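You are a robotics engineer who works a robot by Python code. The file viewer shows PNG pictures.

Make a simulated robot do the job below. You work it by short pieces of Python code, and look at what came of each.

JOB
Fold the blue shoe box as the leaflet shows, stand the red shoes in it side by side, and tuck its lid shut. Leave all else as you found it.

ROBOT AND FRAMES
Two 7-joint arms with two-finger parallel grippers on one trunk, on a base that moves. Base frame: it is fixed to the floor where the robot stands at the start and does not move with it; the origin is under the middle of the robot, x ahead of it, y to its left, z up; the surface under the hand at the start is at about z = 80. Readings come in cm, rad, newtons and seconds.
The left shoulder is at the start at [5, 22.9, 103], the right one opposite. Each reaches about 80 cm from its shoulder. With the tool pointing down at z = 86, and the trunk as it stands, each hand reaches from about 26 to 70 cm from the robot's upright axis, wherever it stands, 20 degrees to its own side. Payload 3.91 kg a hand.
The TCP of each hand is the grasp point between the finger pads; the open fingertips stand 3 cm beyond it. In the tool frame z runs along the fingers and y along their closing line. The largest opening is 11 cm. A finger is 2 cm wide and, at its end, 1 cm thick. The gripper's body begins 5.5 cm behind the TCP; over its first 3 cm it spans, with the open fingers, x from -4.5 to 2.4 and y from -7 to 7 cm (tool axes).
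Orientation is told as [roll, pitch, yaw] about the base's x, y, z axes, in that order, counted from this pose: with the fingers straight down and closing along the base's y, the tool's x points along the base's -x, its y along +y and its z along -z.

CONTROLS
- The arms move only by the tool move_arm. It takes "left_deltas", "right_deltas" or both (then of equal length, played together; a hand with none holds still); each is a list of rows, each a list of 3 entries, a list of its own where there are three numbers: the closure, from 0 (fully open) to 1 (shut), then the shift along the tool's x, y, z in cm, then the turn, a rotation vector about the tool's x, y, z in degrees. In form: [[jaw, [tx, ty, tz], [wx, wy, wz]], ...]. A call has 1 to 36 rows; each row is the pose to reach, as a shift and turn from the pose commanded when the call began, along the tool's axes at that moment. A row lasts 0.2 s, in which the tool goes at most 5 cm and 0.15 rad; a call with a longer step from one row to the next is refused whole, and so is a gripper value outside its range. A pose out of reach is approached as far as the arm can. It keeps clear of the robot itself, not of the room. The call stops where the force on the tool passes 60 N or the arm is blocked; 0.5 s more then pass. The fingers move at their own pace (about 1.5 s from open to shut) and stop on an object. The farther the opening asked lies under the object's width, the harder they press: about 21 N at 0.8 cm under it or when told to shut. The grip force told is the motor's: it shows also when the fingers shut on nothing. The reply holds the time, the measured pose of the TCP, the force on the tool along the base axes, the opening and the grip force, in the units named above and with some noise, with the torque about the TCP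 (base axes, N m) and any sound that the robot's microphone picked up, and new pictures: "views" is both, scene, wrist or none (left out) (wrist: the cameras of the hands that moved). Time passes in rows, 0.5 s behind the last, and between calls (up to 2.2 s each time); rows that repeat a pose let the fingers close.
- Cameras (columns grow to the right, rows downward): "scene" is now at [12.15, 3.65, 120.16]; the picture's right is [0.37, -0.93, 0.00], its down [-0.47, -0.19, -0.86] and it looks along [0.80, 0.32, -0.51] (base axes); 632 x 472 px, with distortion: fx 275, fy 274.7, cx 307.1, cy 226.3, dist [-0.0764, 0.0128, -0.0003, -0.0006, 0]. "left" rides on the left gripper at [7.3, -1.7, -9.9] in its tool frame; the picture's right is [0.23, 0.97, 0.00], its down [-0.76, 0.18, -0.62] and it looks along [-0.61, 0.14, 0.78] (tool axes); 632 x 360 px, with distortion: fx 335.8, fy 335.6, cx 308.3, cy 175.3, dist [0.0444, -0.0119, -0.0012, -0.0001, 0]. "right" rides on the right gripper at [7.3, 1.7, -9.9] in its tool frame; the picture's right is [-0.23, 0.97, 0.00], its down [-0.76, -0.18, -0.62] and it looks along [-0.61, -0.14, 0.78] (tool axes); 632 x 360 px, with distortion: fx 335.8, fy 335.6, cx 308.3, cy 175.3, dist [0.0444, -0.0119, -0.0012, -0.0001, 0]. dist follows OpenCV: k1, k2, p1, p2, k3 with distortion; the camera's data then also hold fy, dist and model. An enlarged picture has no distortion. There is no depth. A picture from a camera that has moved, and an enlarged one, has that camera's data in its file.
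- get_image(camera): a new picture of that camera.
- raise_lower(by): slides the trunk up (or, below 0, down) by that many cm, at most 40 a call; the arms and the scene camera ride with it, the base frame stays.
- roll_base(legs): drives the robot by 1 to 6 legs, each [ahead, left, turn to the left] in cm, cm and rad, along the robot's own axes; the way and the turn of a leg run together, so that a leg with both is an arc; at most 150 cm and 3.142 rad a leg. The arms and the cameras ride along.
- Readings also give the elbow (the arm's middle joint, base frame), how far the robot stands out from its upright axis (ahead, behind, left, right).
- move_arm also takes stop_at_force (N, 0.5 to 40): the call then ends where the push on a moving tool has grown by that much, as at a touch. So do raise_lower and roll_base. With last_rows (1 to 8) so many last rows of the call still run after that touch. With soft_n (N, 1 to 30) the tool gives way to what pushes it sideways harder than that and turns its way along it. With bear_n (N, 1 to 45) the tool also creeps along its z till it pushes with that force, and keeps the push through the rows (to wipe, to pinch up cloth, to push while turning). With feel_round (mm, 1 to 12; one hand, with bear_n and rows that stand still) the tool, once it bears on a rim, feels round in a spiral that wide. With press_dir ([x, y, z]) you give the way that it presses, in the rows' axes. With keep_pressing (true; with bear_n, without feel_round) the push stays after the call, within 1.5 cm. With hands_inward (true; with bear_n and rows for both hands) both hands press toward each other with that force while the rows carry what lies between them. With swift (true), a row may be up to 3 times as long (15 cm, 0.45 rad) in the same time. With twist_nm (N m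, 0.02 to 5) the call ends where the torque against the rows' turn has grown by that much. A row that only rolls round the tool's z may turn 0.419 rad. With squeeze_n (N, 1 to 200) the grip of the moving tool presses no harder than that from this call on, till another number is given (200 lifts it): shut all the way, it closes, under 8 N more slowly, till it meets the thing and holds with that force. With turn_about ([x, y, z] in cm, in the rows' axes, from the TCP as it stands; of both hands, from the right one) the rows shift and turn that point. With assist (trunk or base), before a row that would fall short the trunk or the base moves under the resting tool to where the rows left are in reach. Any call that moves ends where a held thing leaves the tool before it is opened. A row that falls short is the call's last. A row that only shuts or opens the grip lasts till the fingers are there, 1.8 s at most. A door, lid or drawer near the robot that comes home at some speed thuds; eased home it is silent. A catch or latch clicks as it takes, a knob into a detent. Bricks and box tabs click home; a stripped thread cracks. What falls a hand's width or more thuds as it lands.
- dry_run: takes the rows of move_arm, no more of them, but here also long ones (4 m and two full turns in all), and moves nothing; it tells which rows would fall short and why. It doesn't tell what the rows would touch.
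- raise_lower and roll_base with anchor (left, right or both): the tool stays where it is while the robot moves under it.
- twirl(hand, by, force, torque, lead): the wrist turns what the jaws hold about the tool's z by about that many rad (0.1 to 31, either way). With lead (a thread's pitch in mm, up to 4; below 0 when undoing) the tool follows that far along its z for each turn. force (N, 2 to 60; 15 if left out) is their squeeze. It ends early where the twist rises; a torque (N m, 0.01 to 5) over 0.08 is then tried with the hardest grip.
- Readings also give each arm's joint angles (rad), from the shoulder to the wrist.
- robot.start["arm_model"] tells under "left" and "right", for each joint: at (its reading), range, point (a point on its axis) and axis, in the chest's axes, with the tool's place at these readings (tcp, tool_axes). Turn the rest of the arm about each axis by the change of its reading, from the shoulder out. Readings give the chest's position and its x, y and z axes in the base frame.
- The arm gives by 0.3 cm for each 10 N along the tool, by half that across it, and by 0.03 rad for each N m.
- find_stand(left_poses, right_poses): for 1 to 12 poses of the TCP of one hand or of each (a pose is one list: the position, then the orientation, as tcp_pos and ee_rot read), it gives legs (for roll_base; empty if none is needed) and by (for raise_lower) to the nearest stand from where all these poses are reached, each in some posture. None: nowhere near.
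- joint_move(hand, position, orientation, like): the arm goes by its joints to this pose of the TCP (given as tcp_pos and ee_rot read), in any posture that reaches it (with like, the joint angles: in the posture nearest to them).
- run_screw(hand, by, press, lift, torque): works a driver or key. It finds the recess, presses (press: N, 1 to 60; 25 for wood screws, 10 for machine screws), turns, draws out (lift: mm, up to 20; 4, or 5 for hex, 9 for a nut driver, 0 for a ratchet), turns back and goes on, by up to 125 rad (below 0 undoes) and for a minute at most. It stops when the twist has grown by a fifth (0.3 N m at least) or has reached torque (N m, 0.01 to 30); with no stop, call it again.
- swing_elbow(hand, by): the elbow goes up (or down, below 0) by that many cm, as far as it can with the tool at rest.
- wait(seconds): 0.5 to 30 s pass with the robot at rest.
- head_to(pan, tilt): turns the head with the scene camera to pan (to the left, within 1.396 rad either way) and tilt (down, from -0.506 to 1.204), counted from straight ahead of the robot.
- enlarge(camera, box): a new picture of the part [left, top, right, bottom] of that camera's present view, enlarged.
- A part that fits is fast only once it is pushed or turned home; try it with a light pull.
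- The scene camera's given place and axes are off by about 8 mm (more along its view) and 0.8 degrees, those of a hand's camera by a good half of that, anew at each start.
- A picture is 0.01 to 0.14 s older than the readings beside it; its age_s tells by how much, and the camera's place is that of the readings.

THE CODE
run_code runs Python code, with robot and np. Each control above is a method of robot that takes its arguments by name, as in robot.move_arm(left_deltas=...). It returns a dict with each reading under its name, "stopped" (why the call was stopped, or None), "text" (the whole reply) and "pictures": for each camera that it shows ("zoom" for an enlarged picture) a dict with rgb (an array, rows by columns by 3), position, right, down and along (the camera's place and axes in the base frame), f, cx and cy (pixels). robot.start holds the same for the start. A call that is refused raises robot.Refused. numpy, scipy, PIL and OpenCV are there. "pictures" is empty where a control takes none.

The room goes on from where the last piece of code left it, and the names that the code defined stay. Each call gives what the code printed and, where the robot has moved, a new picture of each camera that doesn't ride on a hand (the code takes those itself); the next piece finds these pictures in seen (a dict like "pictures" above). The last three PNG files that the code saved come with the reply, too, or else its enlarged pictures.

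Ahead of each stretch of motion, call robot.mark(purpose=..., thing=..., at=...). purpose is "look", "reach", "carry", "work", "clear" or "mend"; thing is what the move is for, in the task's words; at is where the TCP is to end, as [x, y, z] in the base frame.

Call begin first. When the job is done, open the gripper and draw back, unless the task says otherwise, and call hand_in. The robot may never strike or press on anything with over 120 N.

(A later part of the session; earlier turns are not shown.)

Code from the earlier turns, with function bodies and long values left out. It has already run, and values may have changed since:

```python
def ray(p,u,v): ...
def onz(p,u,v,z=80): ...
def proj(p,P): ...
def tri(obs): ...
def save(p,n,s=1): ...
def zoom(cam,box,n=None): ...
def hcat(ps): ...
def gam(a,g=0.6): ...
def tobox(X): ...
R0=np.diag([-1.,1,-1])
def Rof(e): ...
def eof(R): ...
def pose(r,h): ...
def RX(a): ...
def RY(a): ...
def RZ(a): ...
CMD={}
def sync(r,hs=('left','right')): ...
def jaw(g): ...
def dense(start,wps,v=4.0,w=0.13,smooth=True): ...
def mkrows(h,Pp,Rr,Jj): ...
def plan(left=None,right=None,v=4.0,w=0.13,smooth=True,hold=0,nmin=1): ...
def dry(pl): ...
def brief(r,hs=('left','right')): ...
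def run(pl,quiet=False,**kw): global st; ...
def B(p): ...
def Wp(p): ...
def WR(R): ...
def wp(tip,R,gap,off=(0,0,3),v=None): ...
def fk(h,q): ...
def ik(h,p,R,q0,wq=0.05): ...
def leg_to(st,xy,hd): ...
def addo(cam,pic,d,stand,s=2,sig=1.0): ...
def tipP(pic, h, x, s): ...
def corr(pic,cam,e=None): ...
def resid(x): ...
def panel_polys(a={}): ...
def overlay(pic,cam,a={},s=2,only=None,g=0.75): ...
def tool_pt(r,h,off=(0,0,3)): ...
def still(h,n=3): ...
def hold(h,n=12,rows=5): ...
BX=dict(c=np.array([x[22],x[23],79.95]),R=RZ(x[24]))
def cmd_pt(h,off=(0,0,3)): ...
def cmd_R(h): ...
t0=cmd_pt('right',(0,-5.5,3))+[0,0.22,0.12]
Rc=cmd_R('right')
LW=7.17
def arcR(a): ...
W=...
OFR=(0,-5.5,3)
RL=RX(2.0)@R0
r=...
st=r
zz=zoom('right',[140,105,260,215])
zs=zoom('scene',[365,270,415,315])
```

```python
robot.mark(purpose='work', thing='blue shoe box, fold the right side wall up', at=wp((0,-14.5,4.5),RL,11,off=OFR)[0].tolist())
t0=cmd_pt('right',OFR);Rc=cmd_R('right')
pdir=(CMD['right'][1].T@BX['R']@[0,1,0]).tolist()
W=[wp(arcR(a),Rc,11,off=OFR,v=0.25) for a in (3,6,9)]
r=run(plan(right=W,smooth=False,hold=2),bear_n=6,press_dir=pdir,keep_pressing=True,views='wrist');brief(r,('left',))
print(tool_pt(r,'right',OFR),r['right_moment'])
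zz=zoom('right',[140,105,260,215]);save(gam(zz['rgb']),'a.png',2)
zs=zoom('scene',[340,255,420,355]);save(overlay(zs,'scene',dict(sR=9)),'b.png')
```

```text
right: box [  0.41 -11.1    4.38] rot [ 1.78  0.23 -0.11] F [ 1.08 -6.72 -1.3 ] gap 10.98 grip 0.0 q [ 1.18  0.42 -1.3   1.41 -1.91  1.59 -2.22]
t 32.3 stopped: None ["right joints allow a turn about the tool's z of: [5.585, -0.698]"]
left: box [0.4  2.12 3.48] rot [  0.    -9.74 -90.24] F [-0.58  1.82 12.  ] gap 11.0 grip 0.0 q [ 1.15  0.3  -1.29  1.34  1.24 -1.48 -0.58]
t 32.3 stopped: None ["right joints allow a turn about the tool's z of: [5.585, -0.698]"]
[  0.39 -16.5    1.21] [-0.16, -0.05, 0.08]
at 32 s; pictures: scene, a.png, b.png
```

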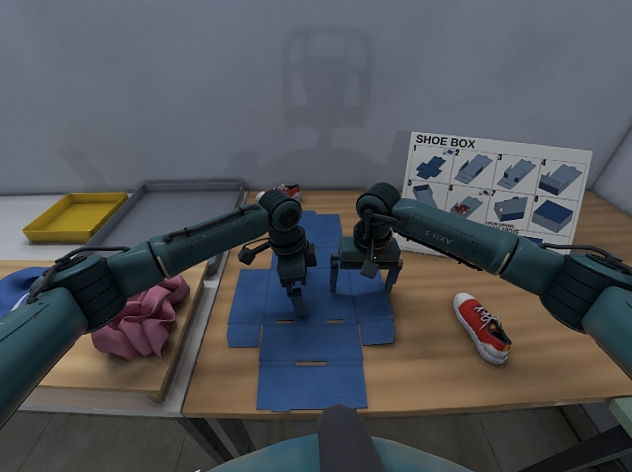

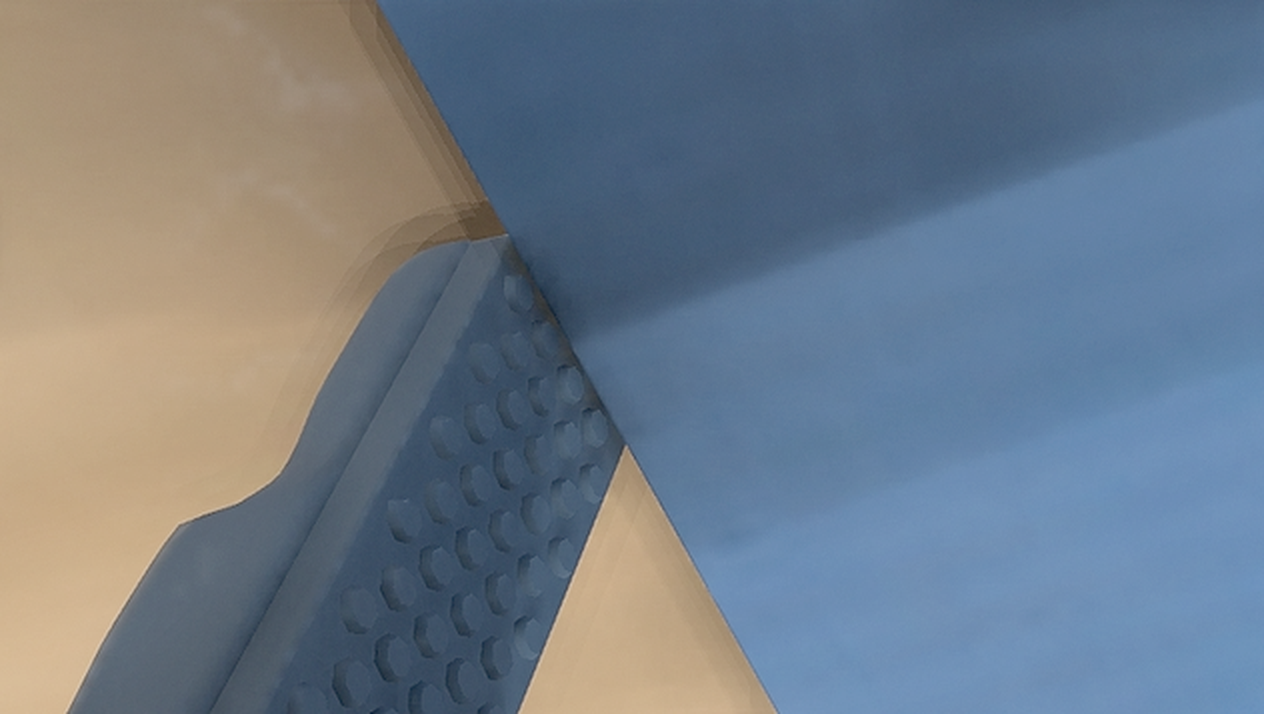

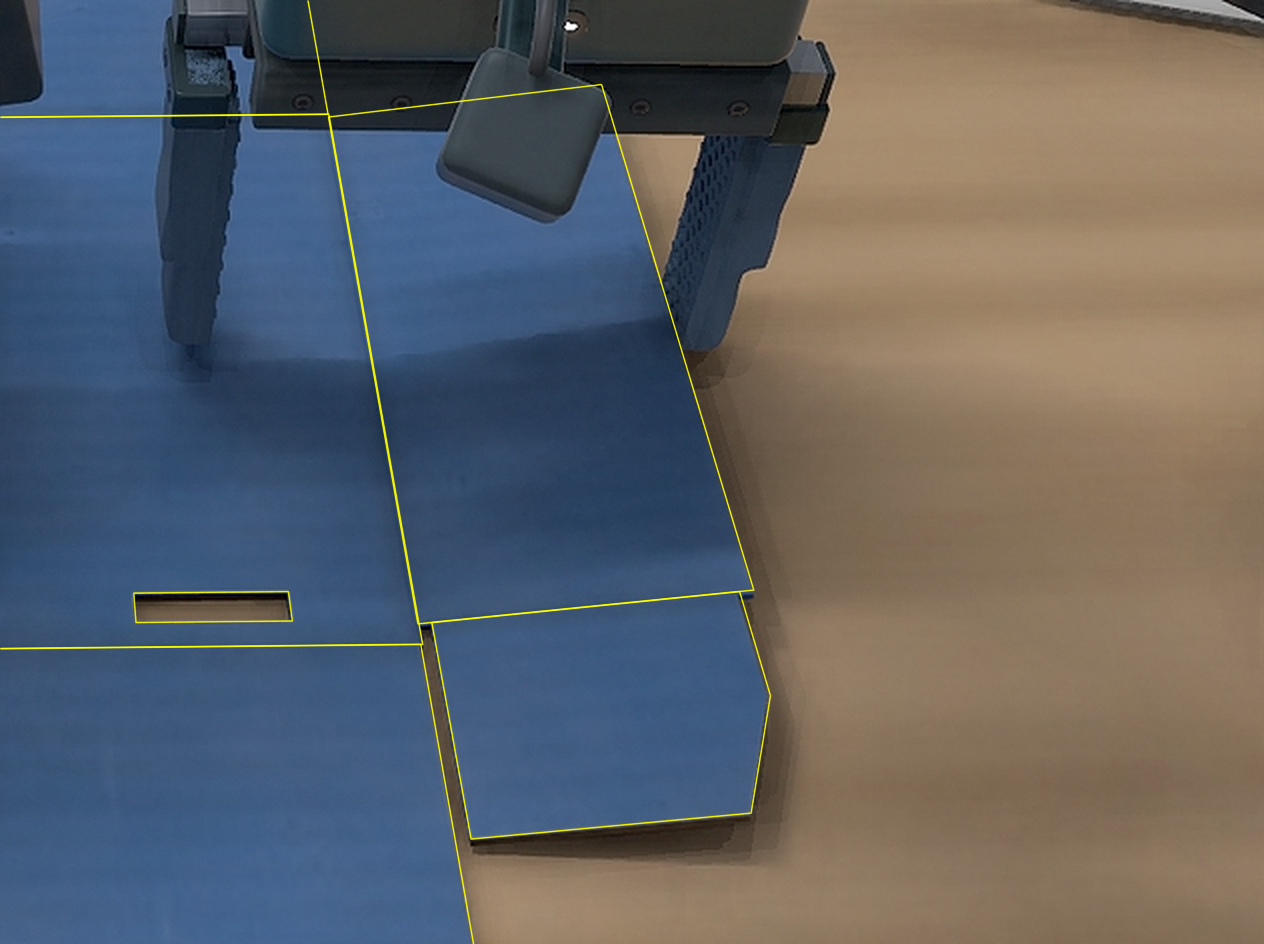

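```python
tc=cmd_pt('right',OFR);Rc=cmd_R('right')
a0=9;t0=tc-[0,LW*(1-np.cos(np.radians(a0))),LW*np.sin(np.radians(a0))]
dr=np.array([0,np.cos(np.radians(30)),-np.sin(np.radians(30))])
pdir=(CMD['right'][1].T@BX['R']@dr).tolist()
W=[wp(arcR(a),RX((a-9)*0.35)@Rc,11,off=OFR,v=0.7) for a in range(13,58,4)]
pl=plan(right=W,smooth=False,hold=1)
r=run(pl,bear_n=5,press_dir=pdir,views='wrist');brief(r,('left',))
print(tool_pt(r,'right',OFR),arcR(57),r['right_moment'])
save(overlay(r['pictures']['right'],'right',dict(sR=57)),'a.png')
zs=zoom('scene',[270,230,430,360]);save(overlay(zs,'scene',dict(sR=57)),'b.png')
```

```text
right: box [ 0.29 -8.15 10.3 ] rot [18.68  0.11  0.29] F [-0.9 -5.5 -2.2] gap 10.88 grip 0.1 q [ 1.18  0.47 -1.15  1.49 -1.74  1.51 -2.24]
t 35.0 stopped: None ["right joints allow a turn about the tool's z of: [5.411, -0.698]"]
left: box [0.48 2.16 3.56] rot [  0.11 -10.43 -90.12] F [-3.15  5.37 14.1 ] gap 11.0 grip 0.1 q [ 1.15  0.3  -1.29  1.35  1.25 -1.47 -0.58]
t 35.0 stopped: None ["right joints allow a turn about the tool's z of: [5.411, -0.698]"]
[  0.3 -12.4   5.7] [  0.39 -13.33   6.1 ] [-0.15, 0.06, 0.05]
at 35 s; pictures: scene, a.png, b.png
```

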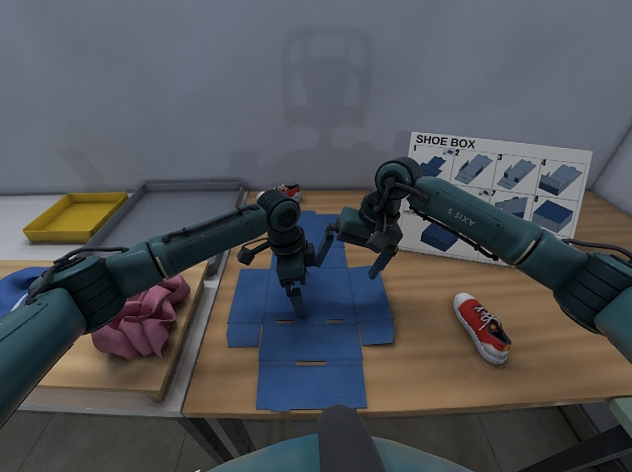

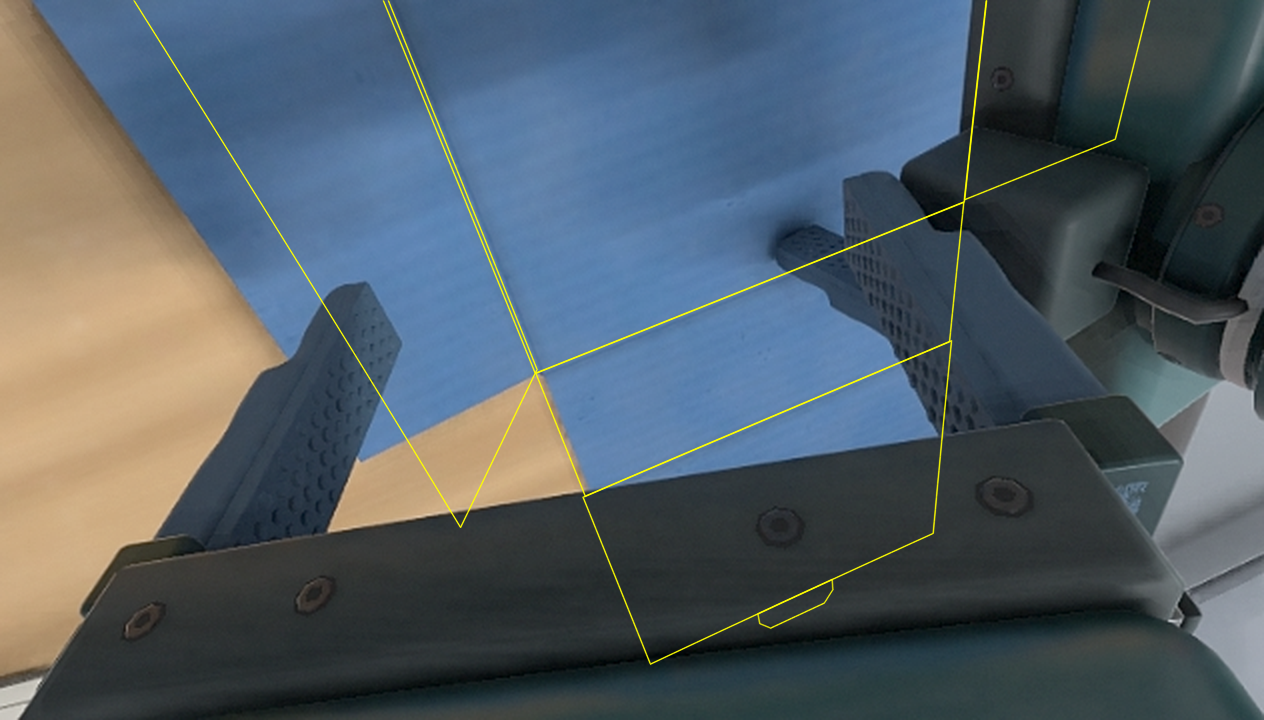

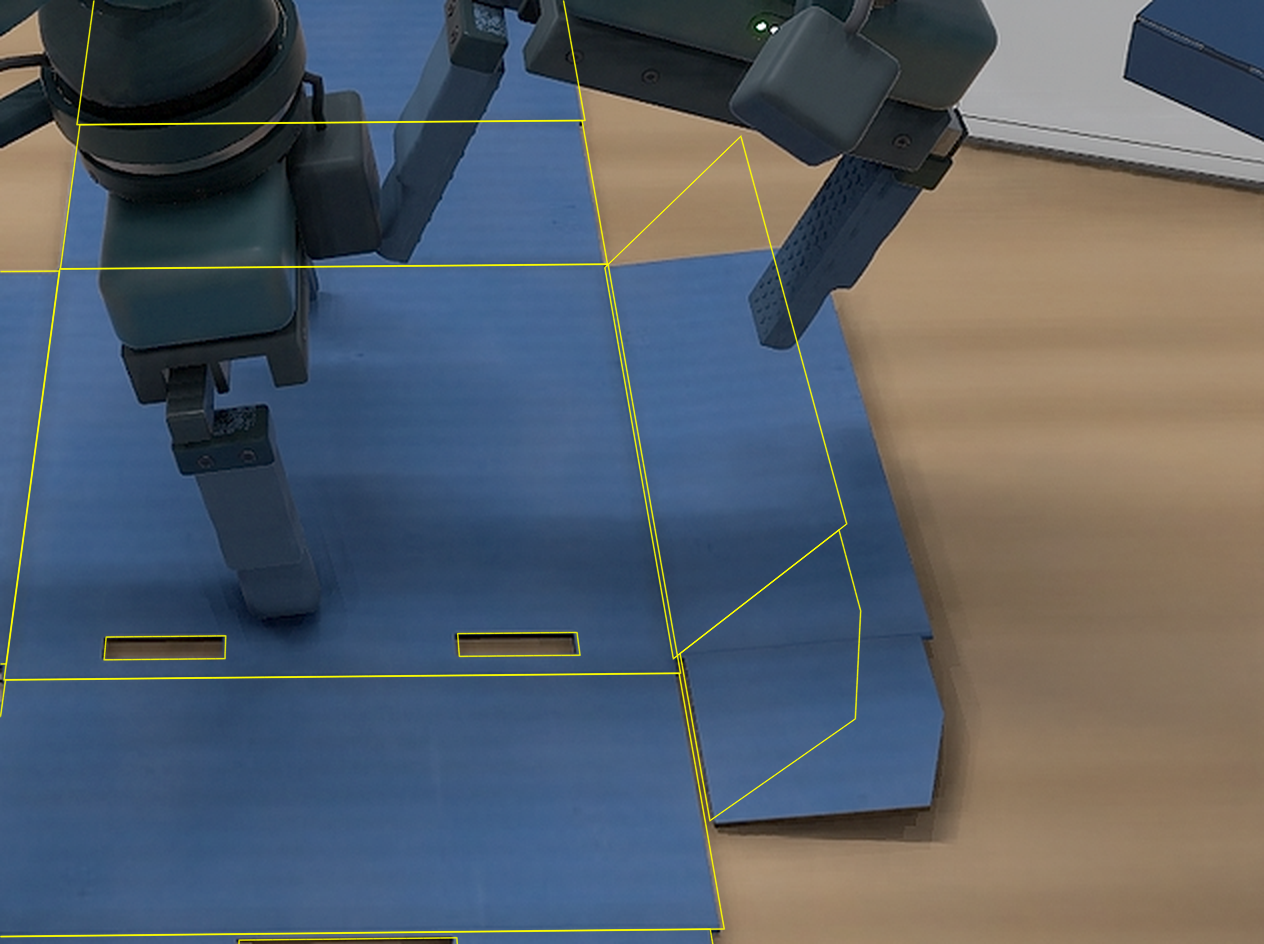

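```python
from scipy.spatial import cKDTree
def boxpts(lo,hi,d=0.6):
    ax=[np.linspace(a,b,max(2,int(np.ceil((b-a)/d))+1)) for a,b in zip(lo,hi)]
    g=np.stack(np.meshgrid(*ax,indexing='ij'),-1).reshape(-1,3)
    m=np.zeros(len(g),bool)
    for k in range(3): m|=np.isclose(g[:,k],lo[k])|np.isclose(g[:,k],hi[k])
    return g[m]
def _body(h):
    sg=-1 if h=='left' else 1;L=[boxpts((-2.4,-5.2,-10.5),(2.4,5.2,-5.5)),boxpts((-4.5,-2.4,-11.5),(-2.4,2.4,-6.5)),boxpts((5.8,sg*1.7-2,-13),(10,sg*1.7+2,-8.6))]
    a=np.linspace(0,2*np.pi,30)
    for z in np.arange(-10.5,-15,-.7): L.append(np.c_[3.8*np.cos(a),3.8*np.sin(a),np.full(30,z)])
    for e in np.linspace(-1.4,1.4,12): L.append(np.c_[5.3*np.cos(e)*np.cos(a),5.3*np.cos(e)*np.sin(a),np.full(30,-19+5.3*np.sin(e))])
    return np.vstack(L)
BODY={h:_body(h) for h in ('left','right')}
FING=np.vstack([boxpts((-1,0,0.5),(1,1,3),.35),boxpts((-1,0,-4.5),(1,1.6,0.5),.4),boxpts((-1.5,0,-7),(1.5,1.6,-4.5))])
def handpts(h,p,R,j,part='all'):
    g=11*(1-j)/2;f1_=FING+[0,g,0];f2_=f1_*[1,-1,1]
    L=dict(all=[BODY[h],f1_,f2_],body=[BODY[h]],fp=[f1_],fm=[f2_])[part]
    return np.vstack(L)@R.T+p
def seq(pl,h,n):
    if h in pl and pl[h][2] is not None: return list(zip(*pl[h][2]))
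    return [tuple(CMD[h])]*n
OBST=None
def clear(pl):
    n=max(len(x[2][0]) for x in pl.values());out=[];zm=[];ob=[]
    O=cKDTree(np.array([Wp(q) for q in np.vstack([boxpts((-22,21,0),(3,40,8),1),boxpts((-17,22,8),(-2,36,12.5),1),boxpts((3,19.5,0),(44,45,5.5),1)])]))
    for a,b in zip(seq(pl,'left',n),seq(pl,'right',n)):
        A=handpts('left',*a);Bq=handpts('right',*b)
        out.append(cKDTree(A).query(Bq)[0].min());zm.append([A[:,2].min()-BX['c'][2],Bq[:,2].min()-BX['c'][2]]);ob.append(O.query(A[::2])[0].min())
    print('hand-hand',np.round(out,1),'\nlowest L,R',np.min(zm,0),'left to neighbour',round(min(ob),1))
sync(st,('left',))
for a in (5,7,9): print(a,proj(corr(zs,'scene'),Wp(panel_polys(dict(sR=a))['eR'][2]))*2)
def wall_wps(s,h,a0,aend,X=0.2,g0=6,t0=25):
    """s=-1 right wall, +1 left wall; the outer pad's lower edge goes under the raised edge and round"""
    W=[]
    for a,t,ss,g,v in [(a0,t0,.45,g0,.5),(a0+6,t0+2,.5,g0-.3,.6),(a0+14,t0+5,.55,g0-.8,.8),(32,33,.8,4.5,.9),(44,35,1.4,4,1),(55,35,2.0,3.5,1)]:
        ar,tr=np.radians(a),np.radians(t);L=7.17-0.08
        y=9.41+L*np.cos(ar)+.11*np.sin(ar)-ss*np.sin(tr);z=.22+L*np.sin(ar)-.11*np.cos(ar)-ss*np.cos(tr)
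        W.append(wp((X,s*y,z),RX(-s*t)@R0,g,off=(0,s*g/2,3),v=v))
    for a in np.linspace(55,aend,6)[1:]:
        ar=np.radians(a);g=3.5
        W.append(wp((X,s*(9.41+5.2*np.cos(ar)+.11*np.sin(ar)),.22+5.2*np.sin(ar)-.11*np.cos(ar)),RX(-s*35)@R0,g,off=(0,s*g/2,3),v=1.0))
    return W
g=6
pl=plan(right=[wp((0.2,-16.5,4),RX(22)@R0,8.5,off=(0,-4.25,3),v=2),wp((0.2,-17.3,1.6),RX(25)@R0,g,off=(0,-g/2,3),v=1.5),wp((0.2,-17.0,0.62),RX(25)@R0,g,off=(0,-g/2,3),v=.6)],hold=1);clear(pl);dry(pl)
```

```text
5 [[932.47 810.87]]
7 [[932.94 806.7 ]]
9 [[933.14 802.54]]
hand-hand [ 3.   5.2  7.1  9.1 10.7 11.2 11.1] 
lowest L,R [0.42 0.2 ] left to neighbour 7.8
8 rows: every row is in reach
at 35 s; pictures: scene
```

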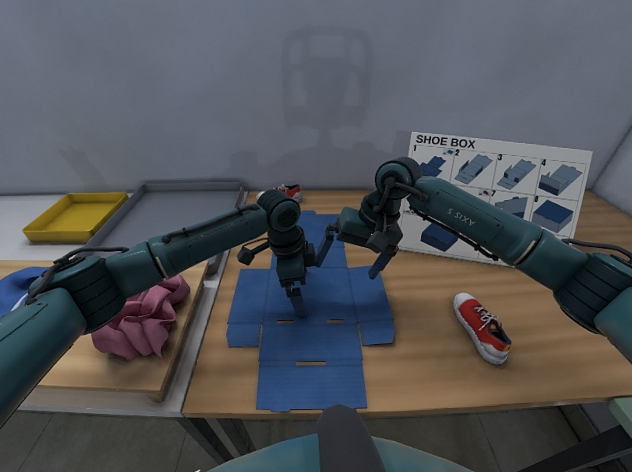

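```python
pl=plan(right=[wp((0.2,-16.5,4),RX(22)@R0,8.5,off=(0,-4.25,3),v=2),wp((0.2,-17.2,1.6),RX(25)@R0,g,off=(0,-g/2,3),v=1.5),wp((0.2,-16.8,0.55),RX(25)@R0,g,off=(0,-g/2,3),v=.6)],hold=1)
robot.mark(purpose='mend', thing='blue shoe box, get under the right side wall', at=pl['right'][1][0].tolist())
r=run(pl,views='wrist');print(tool_pt(r,'right',(0,-r['right_finger_gap']/2,3)))
save(overlay(r['pictures']['right'],'right',dict(sR=7)),'a.png')
zs=zoom('scene',[340,255,420,355]);save(overlay(zs,'scene',dict(sR=7)),'b.png')
pl=plan(right=wall_wps(-1,'right',7,115),smooth=False);clear(pl);dry(pl)
```

```text
right: box [  0.14 -15.17   4.63] rot [25.32  0.17 -0.05] F [-0.24  0.16 -0.6 ] gap 6.0 grip 0.0 q [ 1.02  0.65 -1.09  1.48 -1.67  1.36 -2.48]
t 36.8 stopped: None ["right joints allow a turn about the tool's z of: [5.76, -0.524]"]
[  0.12 -16.6    0.64]
hand-hand [10.5 10.4 10.5 10.4  9.8  9.   8.1  7.1  6.2  5.3  4.5  3.6] 
lowest L,R [0.42 0.14] left to neighbour 7.8
12 rows: every row is in reach
at 37 s; pictures: scene, a.png, b.png
```

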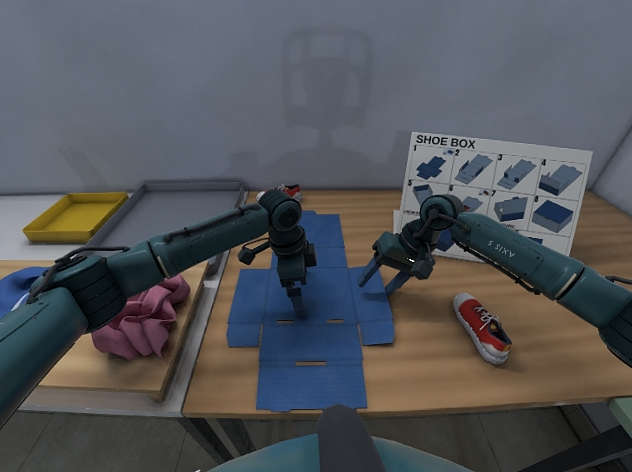

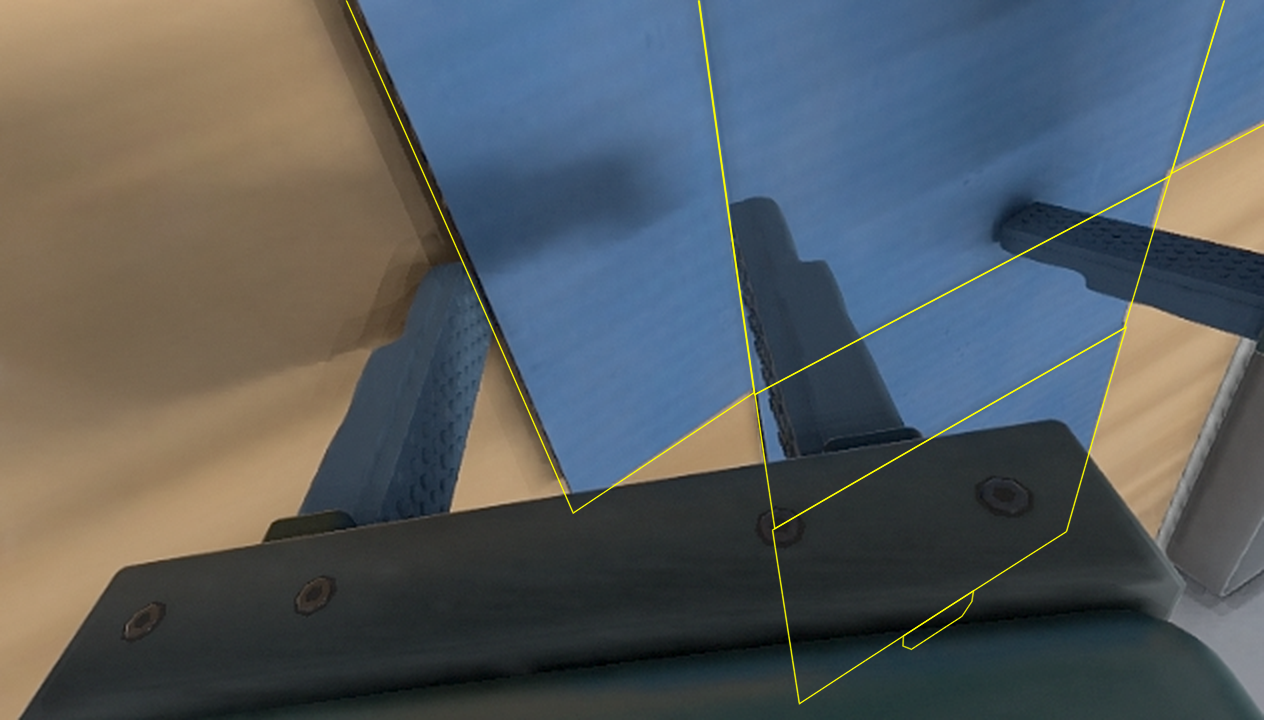

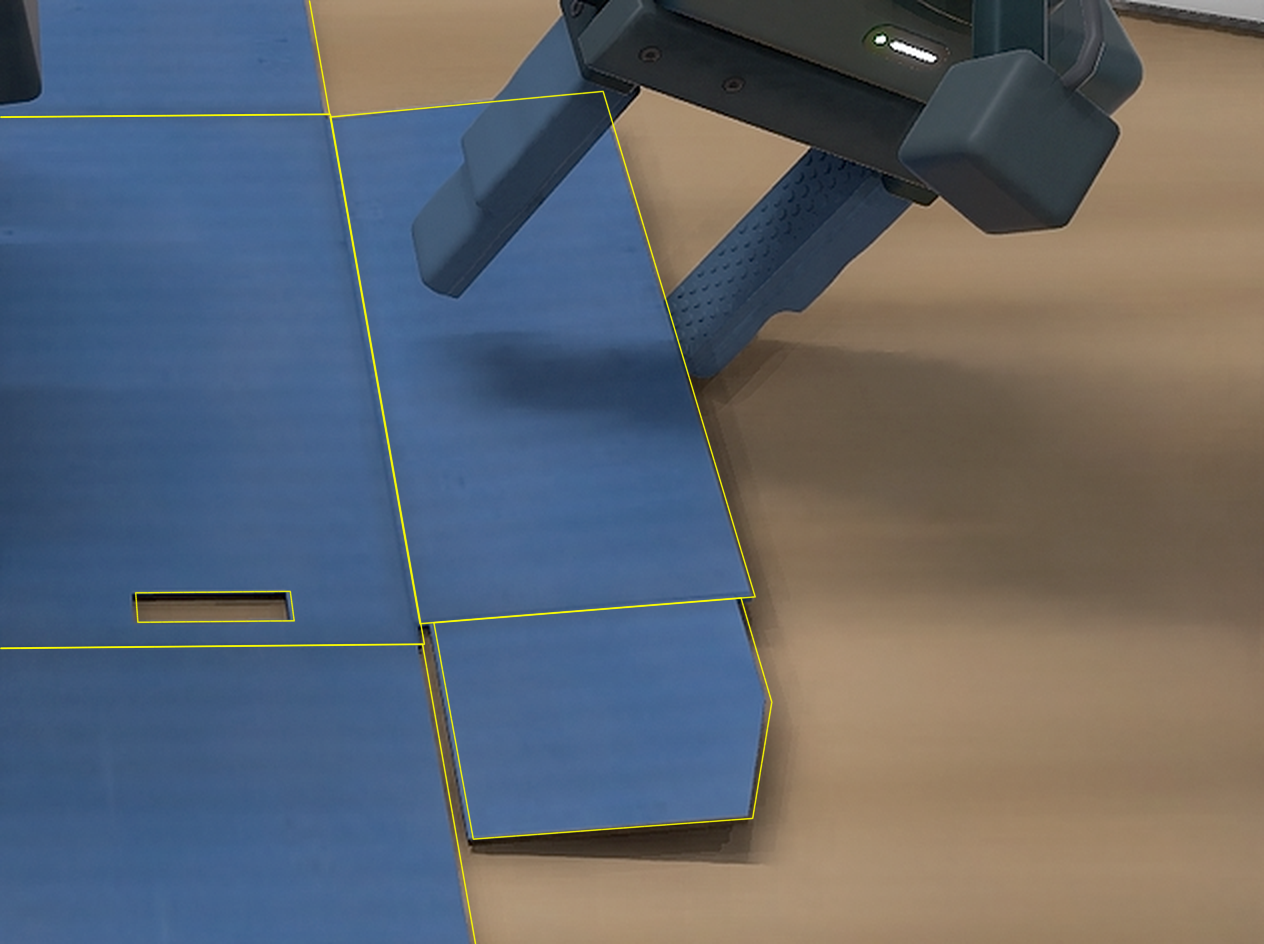

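```python
def wall_wps(s,a0,aend,X=0.2,Yh=9.41,g0=6,g1=3.5,inter=0.18):
    W=[]
    for a,t,ss,v in [(a0,25,.55,.25),(a0+3,26,.6,.3),(a0+8,28,.7,.5),(a0+15,31,.8,.7),(33,34,1.1,.9),(44,35,1.6,1),(55,35,2.1,1)]:
        ar,tr=np.radians(a),np.radians(t);L=7.17-inter;g=g0
        y=Yh+L*np.cos(ar)+.11*np.sin(ar)-ss*np.sin(tr);z=.22+L*np.sin(ar)-.11*np.cos(ar)-ss*np.cos(tr)
        W.append(wp((X,s*y,z),RX(-s*t)@R0,g,off=(0,s*g/2,3),v=v))
    for i,a in enumerate(np.linspace(55,aend,6)[1:]):
        ar=np.radians(a);g=max(g1,g0-1.0*(i+1));rr=5.0+0.1*i
        W.append(wp((X,s*(Yh+rr*np.cos(ar)+.11*np.sin(ar)),.22+rr*np.sin(ar)-.11*np.cos(ar)),RX(-s*35)@R0,g,off=(0,s*g/2,3),v=1.0))
    return W
pl=plan(right=wall_wps(-1,7,115,Yh=9.33),smooth=False,hold=2);clear(pl)
robot.mark(purpose='work', thing='blue shoe box, fold the right side wall up', at=pl['right'][1][0].tolist())
r=run(pl,views='wrist');brief(r,('left',));print(tool_pt(r,'right',(0,-r['right_finger_gap']/2,3)))
save(overlay(r['pictures']['right'],'right',dict(sR=115)),'a.png')
zs=zoom('scene',[270,230,430,360]);save(overlay(zs,'scene',dict(sR=115)),'b.png')
```

```text
hand-hand [10.7 10.5 10.3 10.2 10.   9.7  9.2  8.5  7.5  6.5  6.   5.8  5.1  4.3  3.4] 
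lowest L,R [0.42 0.04] left to neighbour 7.8
right: box [ 0.2  -7.14  8.73] rot [35.12 -0.06 -0.17] F [ 0.14 -3.14 -0.3 ] gap 3.58 grip 1.1 q [ 1.04  0.53 -1.05  1.5  -1.61  1.31 -2.38]
t 40.3 stopped: None ["right joints allow a turn about the tool's z of: [5.411, -0.524]"]
left: box [0.49 2.12 3.56] rot [ -0.06  -9.68 -90.18] F [-1.81  3.81 12.4 ] gap 11.0 grip 0.0 q [ 1.15  0.3  -1.29  1.34  1.24 -1.48 -0.58]
t 40.3 stopped: None ["right joints allow a turn about the tool's z of: [5.411, -0.524]"]
[ 0.21 -6.88  5.25]
at 40 s; pictures: scene, a.png, b.png
```

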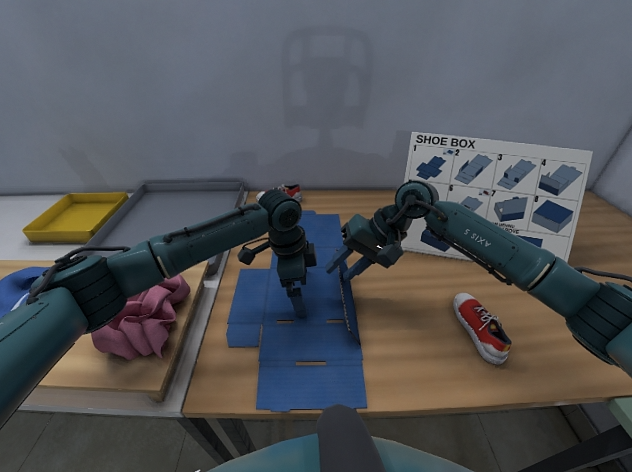

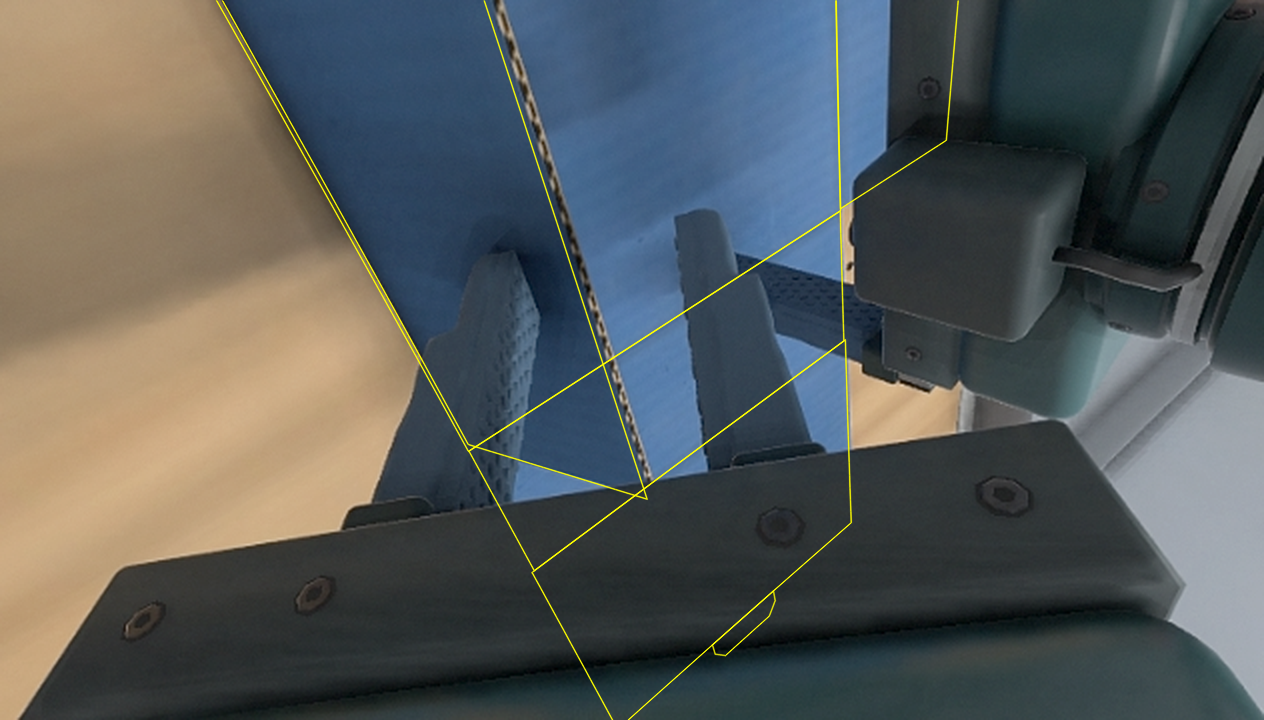

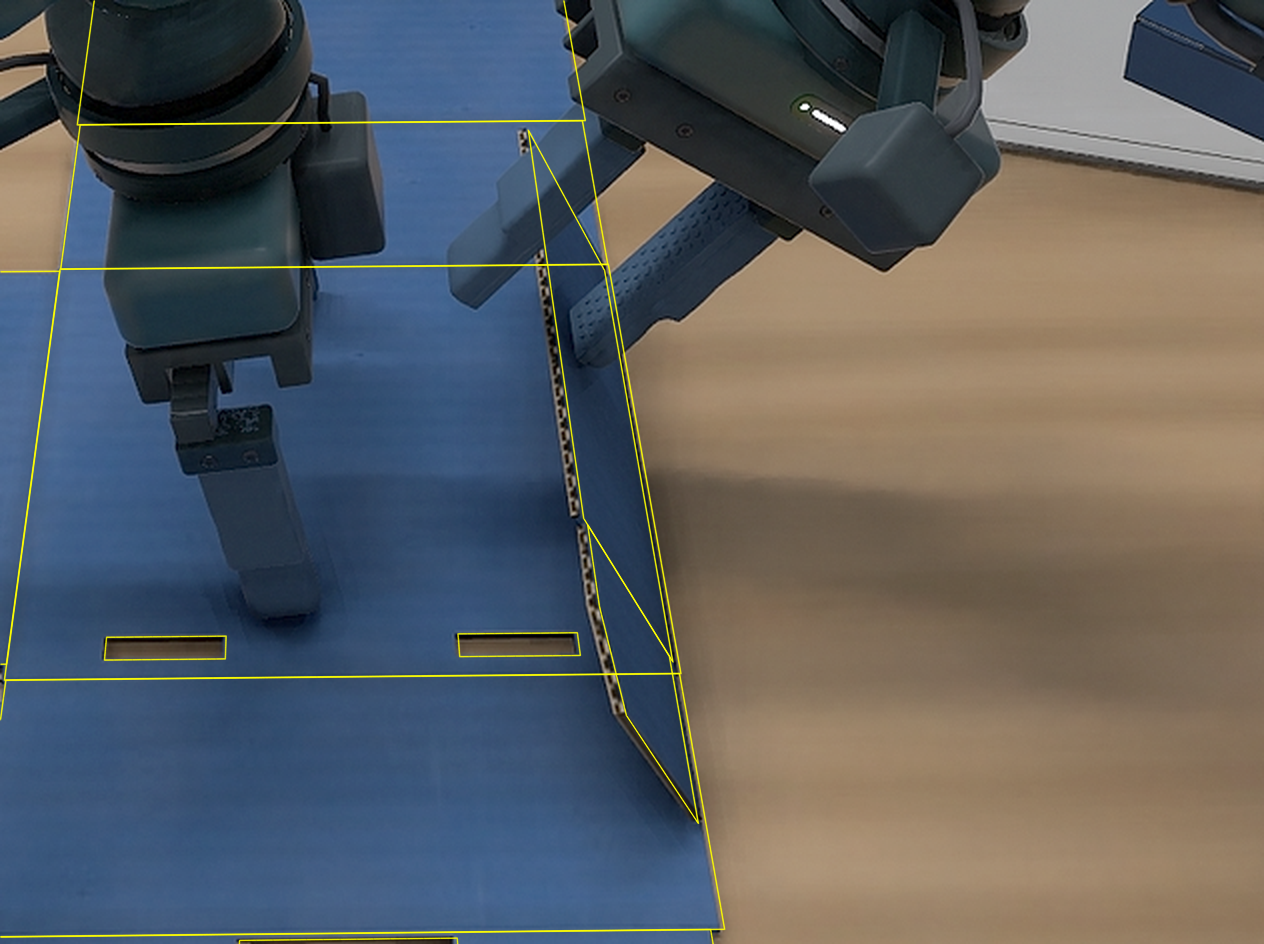

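```python
g=3.5
pl=plan(right=[wp((0.2,-8.6,6.1),RX(33)@R0,g,off=(0,-g/2,3),v=1),wp((0.2,-10.2,7.3),RX(28)@R0,g,off=(0,-g/2,3),v=1.3),wp((0.2,-10.8,9.3),RX(20)@R0,g,off=(0,-g/2,3),v=1.5)],hold=1);clear(pl)
robot.mark(purpose='clear', thing='blue shoe box, right side wall', at=pl['right'][1][0].tolist())
r=run(pl,views='wrist')
save(overlay(r['pictures']['right'],'right',dict(sR=90)),'a.png')
zs=zoom('scene',[270,230,430,360]);save(overlay(zs,'scene',dict(sR=90)),'b.png')
```

```text
hand-hand [4.  4.4 5.1 5.4 5.5] 
lowest L,R [0.42 5.04] left to neighbour 7.8
right: box [ 0.06 -9.89 12.87] rot [20.34 -0.23 -0.28] F [-0.12  0.08 -0.4 ] gap 3.53 grip 0.2 q [ 1.21  0.53 -1.12  1.53 -1.67  1.53 -2.25]
t 41.7 stopped: None ["right joints allow a turn about the tool's z of: [5.236, -0.698]"]
at 42 s; pictures: scene, a.png, b.png
```

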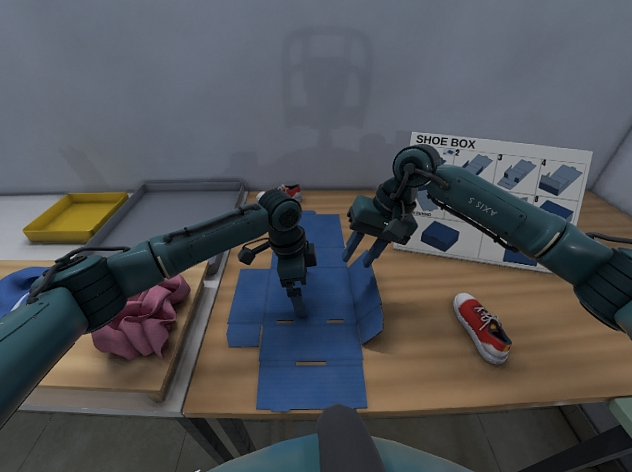

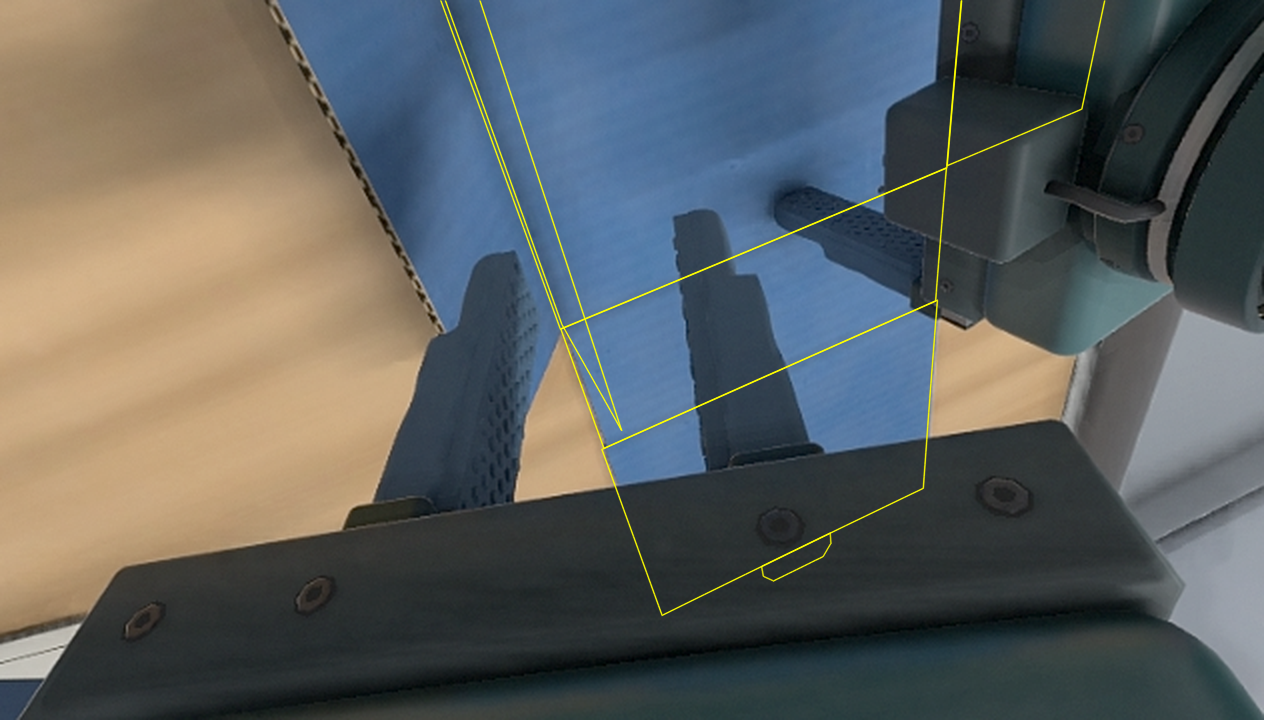

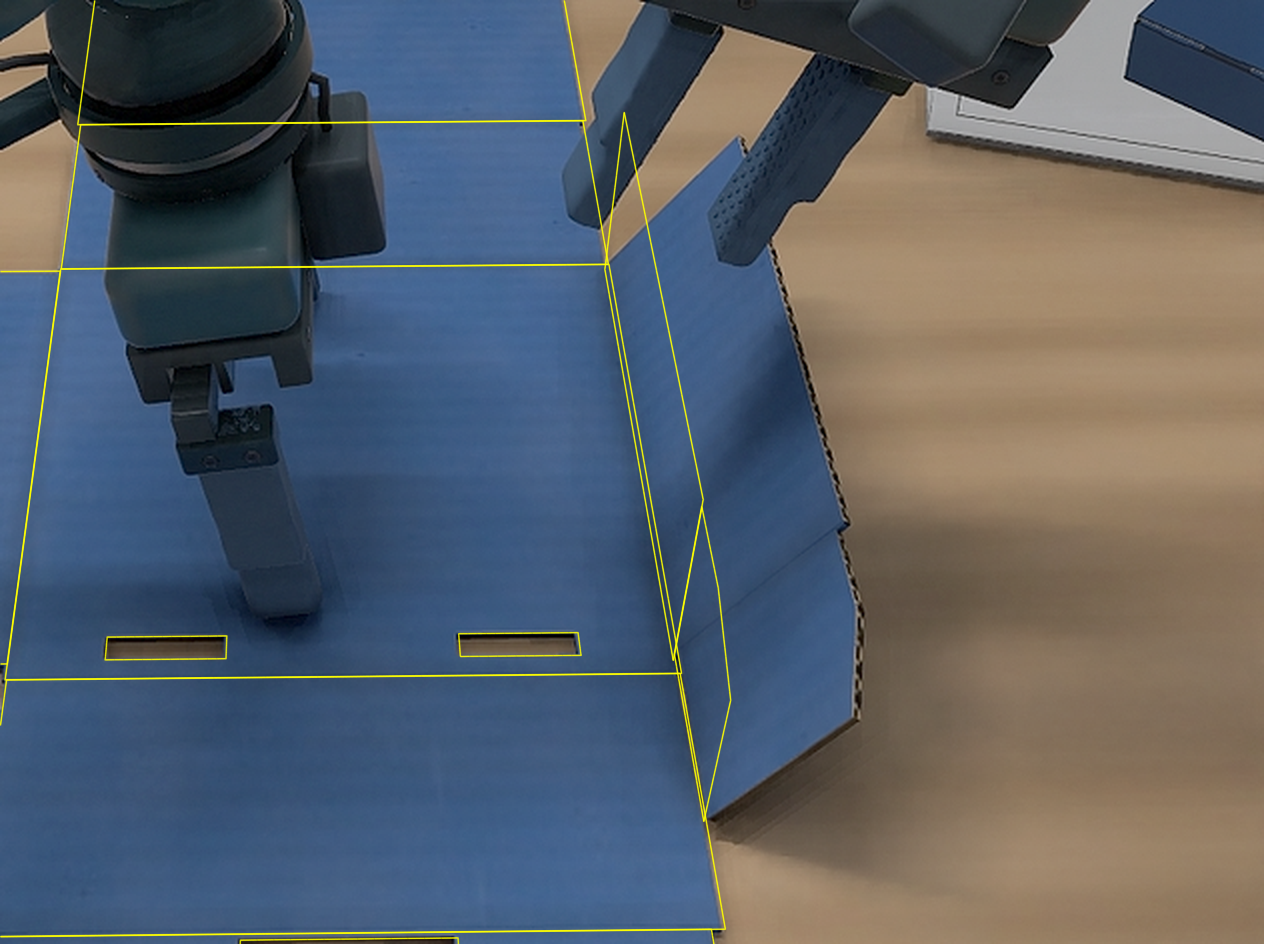

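```python
def push_wp(s,a,rr=5.3,X=0.2,Yh=9.37,t=35,v=1.3,back=0):
    ar=np.radians(a);d=.11+back
    return wp((X,s*(Yh+rr*np.cos(ar)+d*np.sin(ar)),.22+rr*np.sin(ar)-d*np.cos(ar)),RX(-s*t)@R0,0,off=(0,-s*0.9,3),v=v)
W=[wp((0.2,-14.2,8.2),RX(28)@R0,1.0,off=(0,1.4,3),v=2),wp((0.2,-14.8,6.0),RX(35)@R0,0,off=(0,0.9,3),v=2),push_wp(-1,55,back=1.0)]+[push_wp(-1,a) for a in (62,75,90,105,120,135,150)]
pl=plan(right=W,hold=3);clear(pl);dry(pl)
robot.mark(purpose='work', thing='blue shoe box, crease the right side wall', at=pl['right'][1][0].tolist())
r=run(pl,views='wrist',stop_at_force=14);brief(r,('left',));print(tool_pt(r,'right',(0,.9,3)))
save(overlay(r['pictures']['right'],'right',dict(sR=150)),'a.png')
zs=zoom('scene',[270,230,430,360]);save(overlay(zs,'scene',dict(sR=150)),'b.png')
```

```text
hand-hand [ 8.3 10.6 12.4 13.5 14.4 14.5 13.9 12.7 11.5 10.3  9.1  8.   7.3  6.2  5.3] 
lowest L,R [0.42 1.88] left to neighbour 7.8
18 rows: every row is in reach
right: box [ 0.24 -7.53  5.6 ] rot [35.52  0.17 -0.17] F [-2.   -3.68  2.  ] gap 0.02 grip 14.9 q [ 1.    0.53 -1.08  1.46 -1.61  1.25 -2.44]
t 51.3 stopped: stopped in row 16 (right hand): the force on the tool changed by as much as was asked; the commanded pose now lies on the row's line, as far along as the tool got ["right joints allow a turn about the tool's z of: [5.411, -0.524]", "stopped in row 16 (right hand): the force on the tool changed by as much as was asked; the commanded pose now lies on the row's line, as far along as the tool got"]
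left: box [0.52 2.17 3.56] rot [  0.06  -9.8  -90.01] F [ 1.27  3.22 13.1 ] gap 10.98 grip 0.1 q [ 1.15  0.3  -1.29  1.34  1.24 -1.48 -0.58]
t 51.3 stopped: stopped in row 16 (right hand): the force on the tool changed by as much as was asked; the commanded pose now lies on the row's line, as far along as the tool got ["right joints allow a turn about the tool's z of: [5.411, -0.524]", "stopped in row 16 (right hand): the force on the tool changed by as much as was asked; the commanded pose now lies on the row's line, as far along as the tool got"]
[ 0.24 -5.05  3.68]
at 51 s; pictures: scene, a.png, b.png
```

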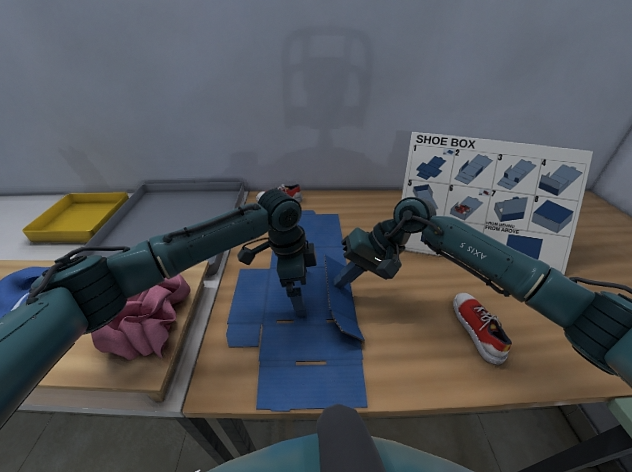

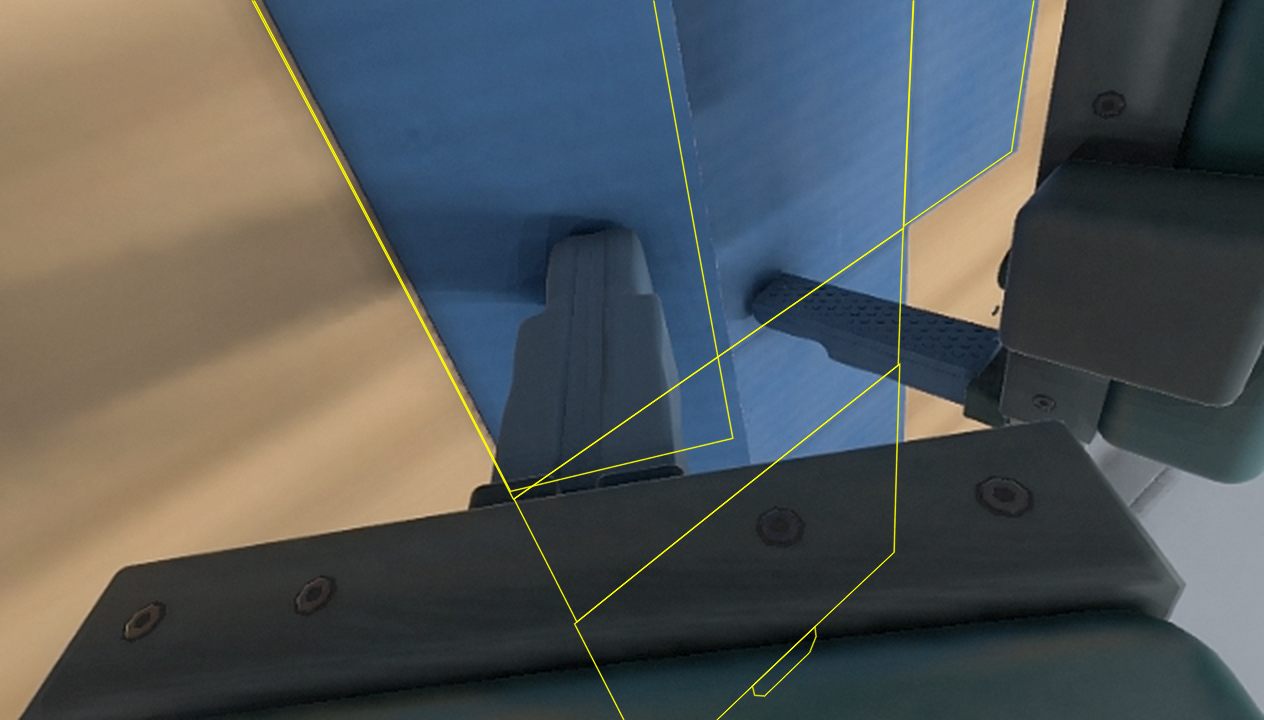

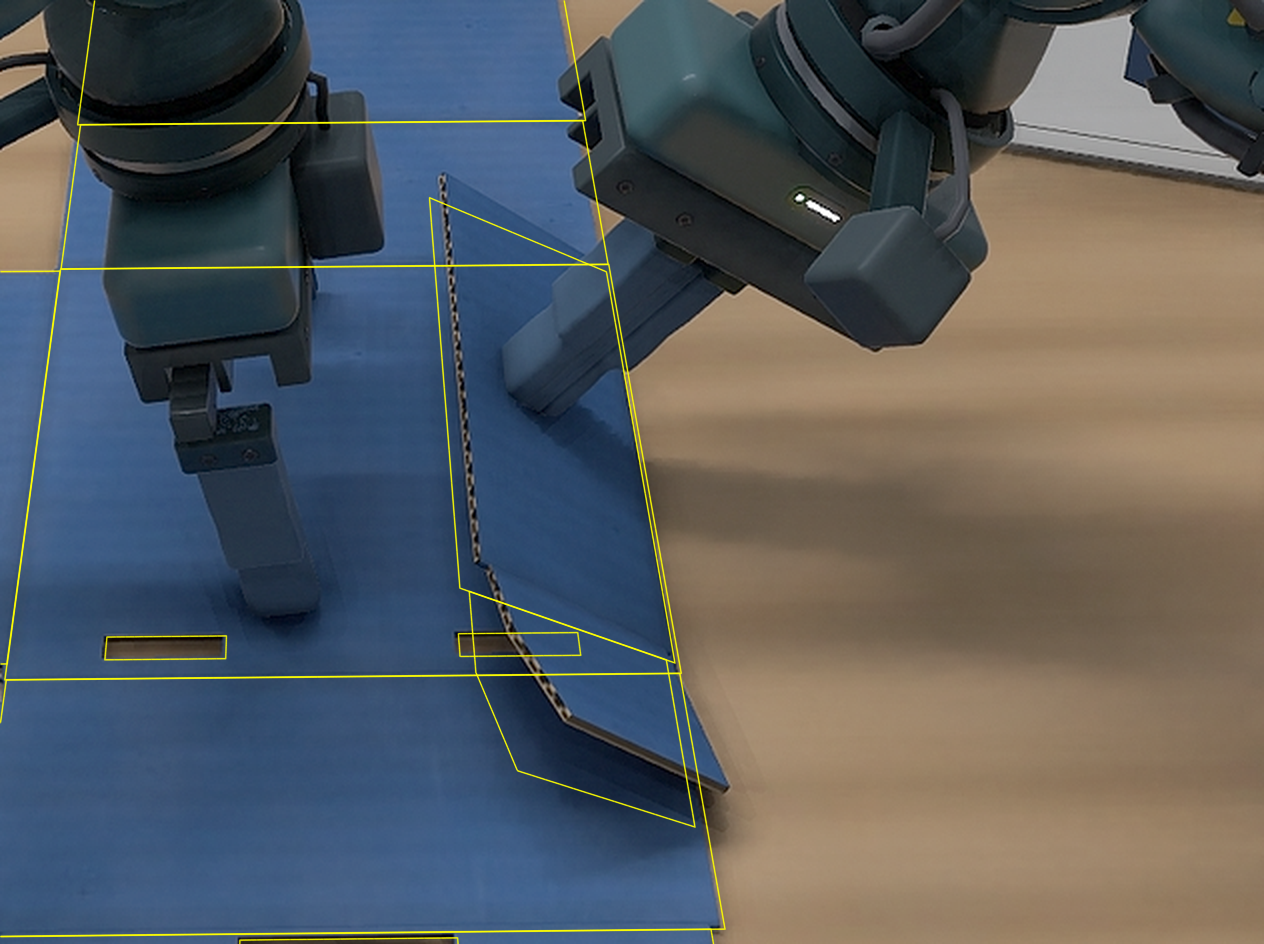

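```python
W=[push_wp(-1,a,v=1.0) for a in (128,112,96,82,72)]+[wp((0.2,-12.6,7.2),RX(28)@R0,0,off=(0,0.9,3),v=1.5),wp((0.2,-12.3,9.6),RX(20)@R0,0,off=(0,0.9,3),v=2)]
pl=plan(right=W,hold=1);clear(pl)
robot.mark(purpose='clear', thing='blue shoe box, right side wall', at=pl['right'][1][0].tolist())
r=run(pl,views='wrist')
save(overlay(r['pictures']['right'],'right',dict(sR=85)),'a.png')
zs=zoom('scene',[270,230,430,360]);save(overlay(zs,'scene',dict(sR=85)),'b.png')
```

```text
hand-hand [ 6.6  7.4  7.9  8.7  9.6 10.6 11.5 12.  11.8 11.2] 
lowest L,R [0.42 3.15] left to neighbour 7.8
right: box [  0.5  -13.95  12.17] rot [19.82 -0.11 -0.22] F [-0.59  0.39  0.2 ] gap 0.02 grip 14.7 q [ 1.19  0.62 -1.11  1.53 -1.65  1.53 -2.33]
t 53.8 stopped: None ["right joints allow a turn about the tool's z of: [5.411, -0.524]"]
at 54 s; pictures: scene, a.png, b.png
```

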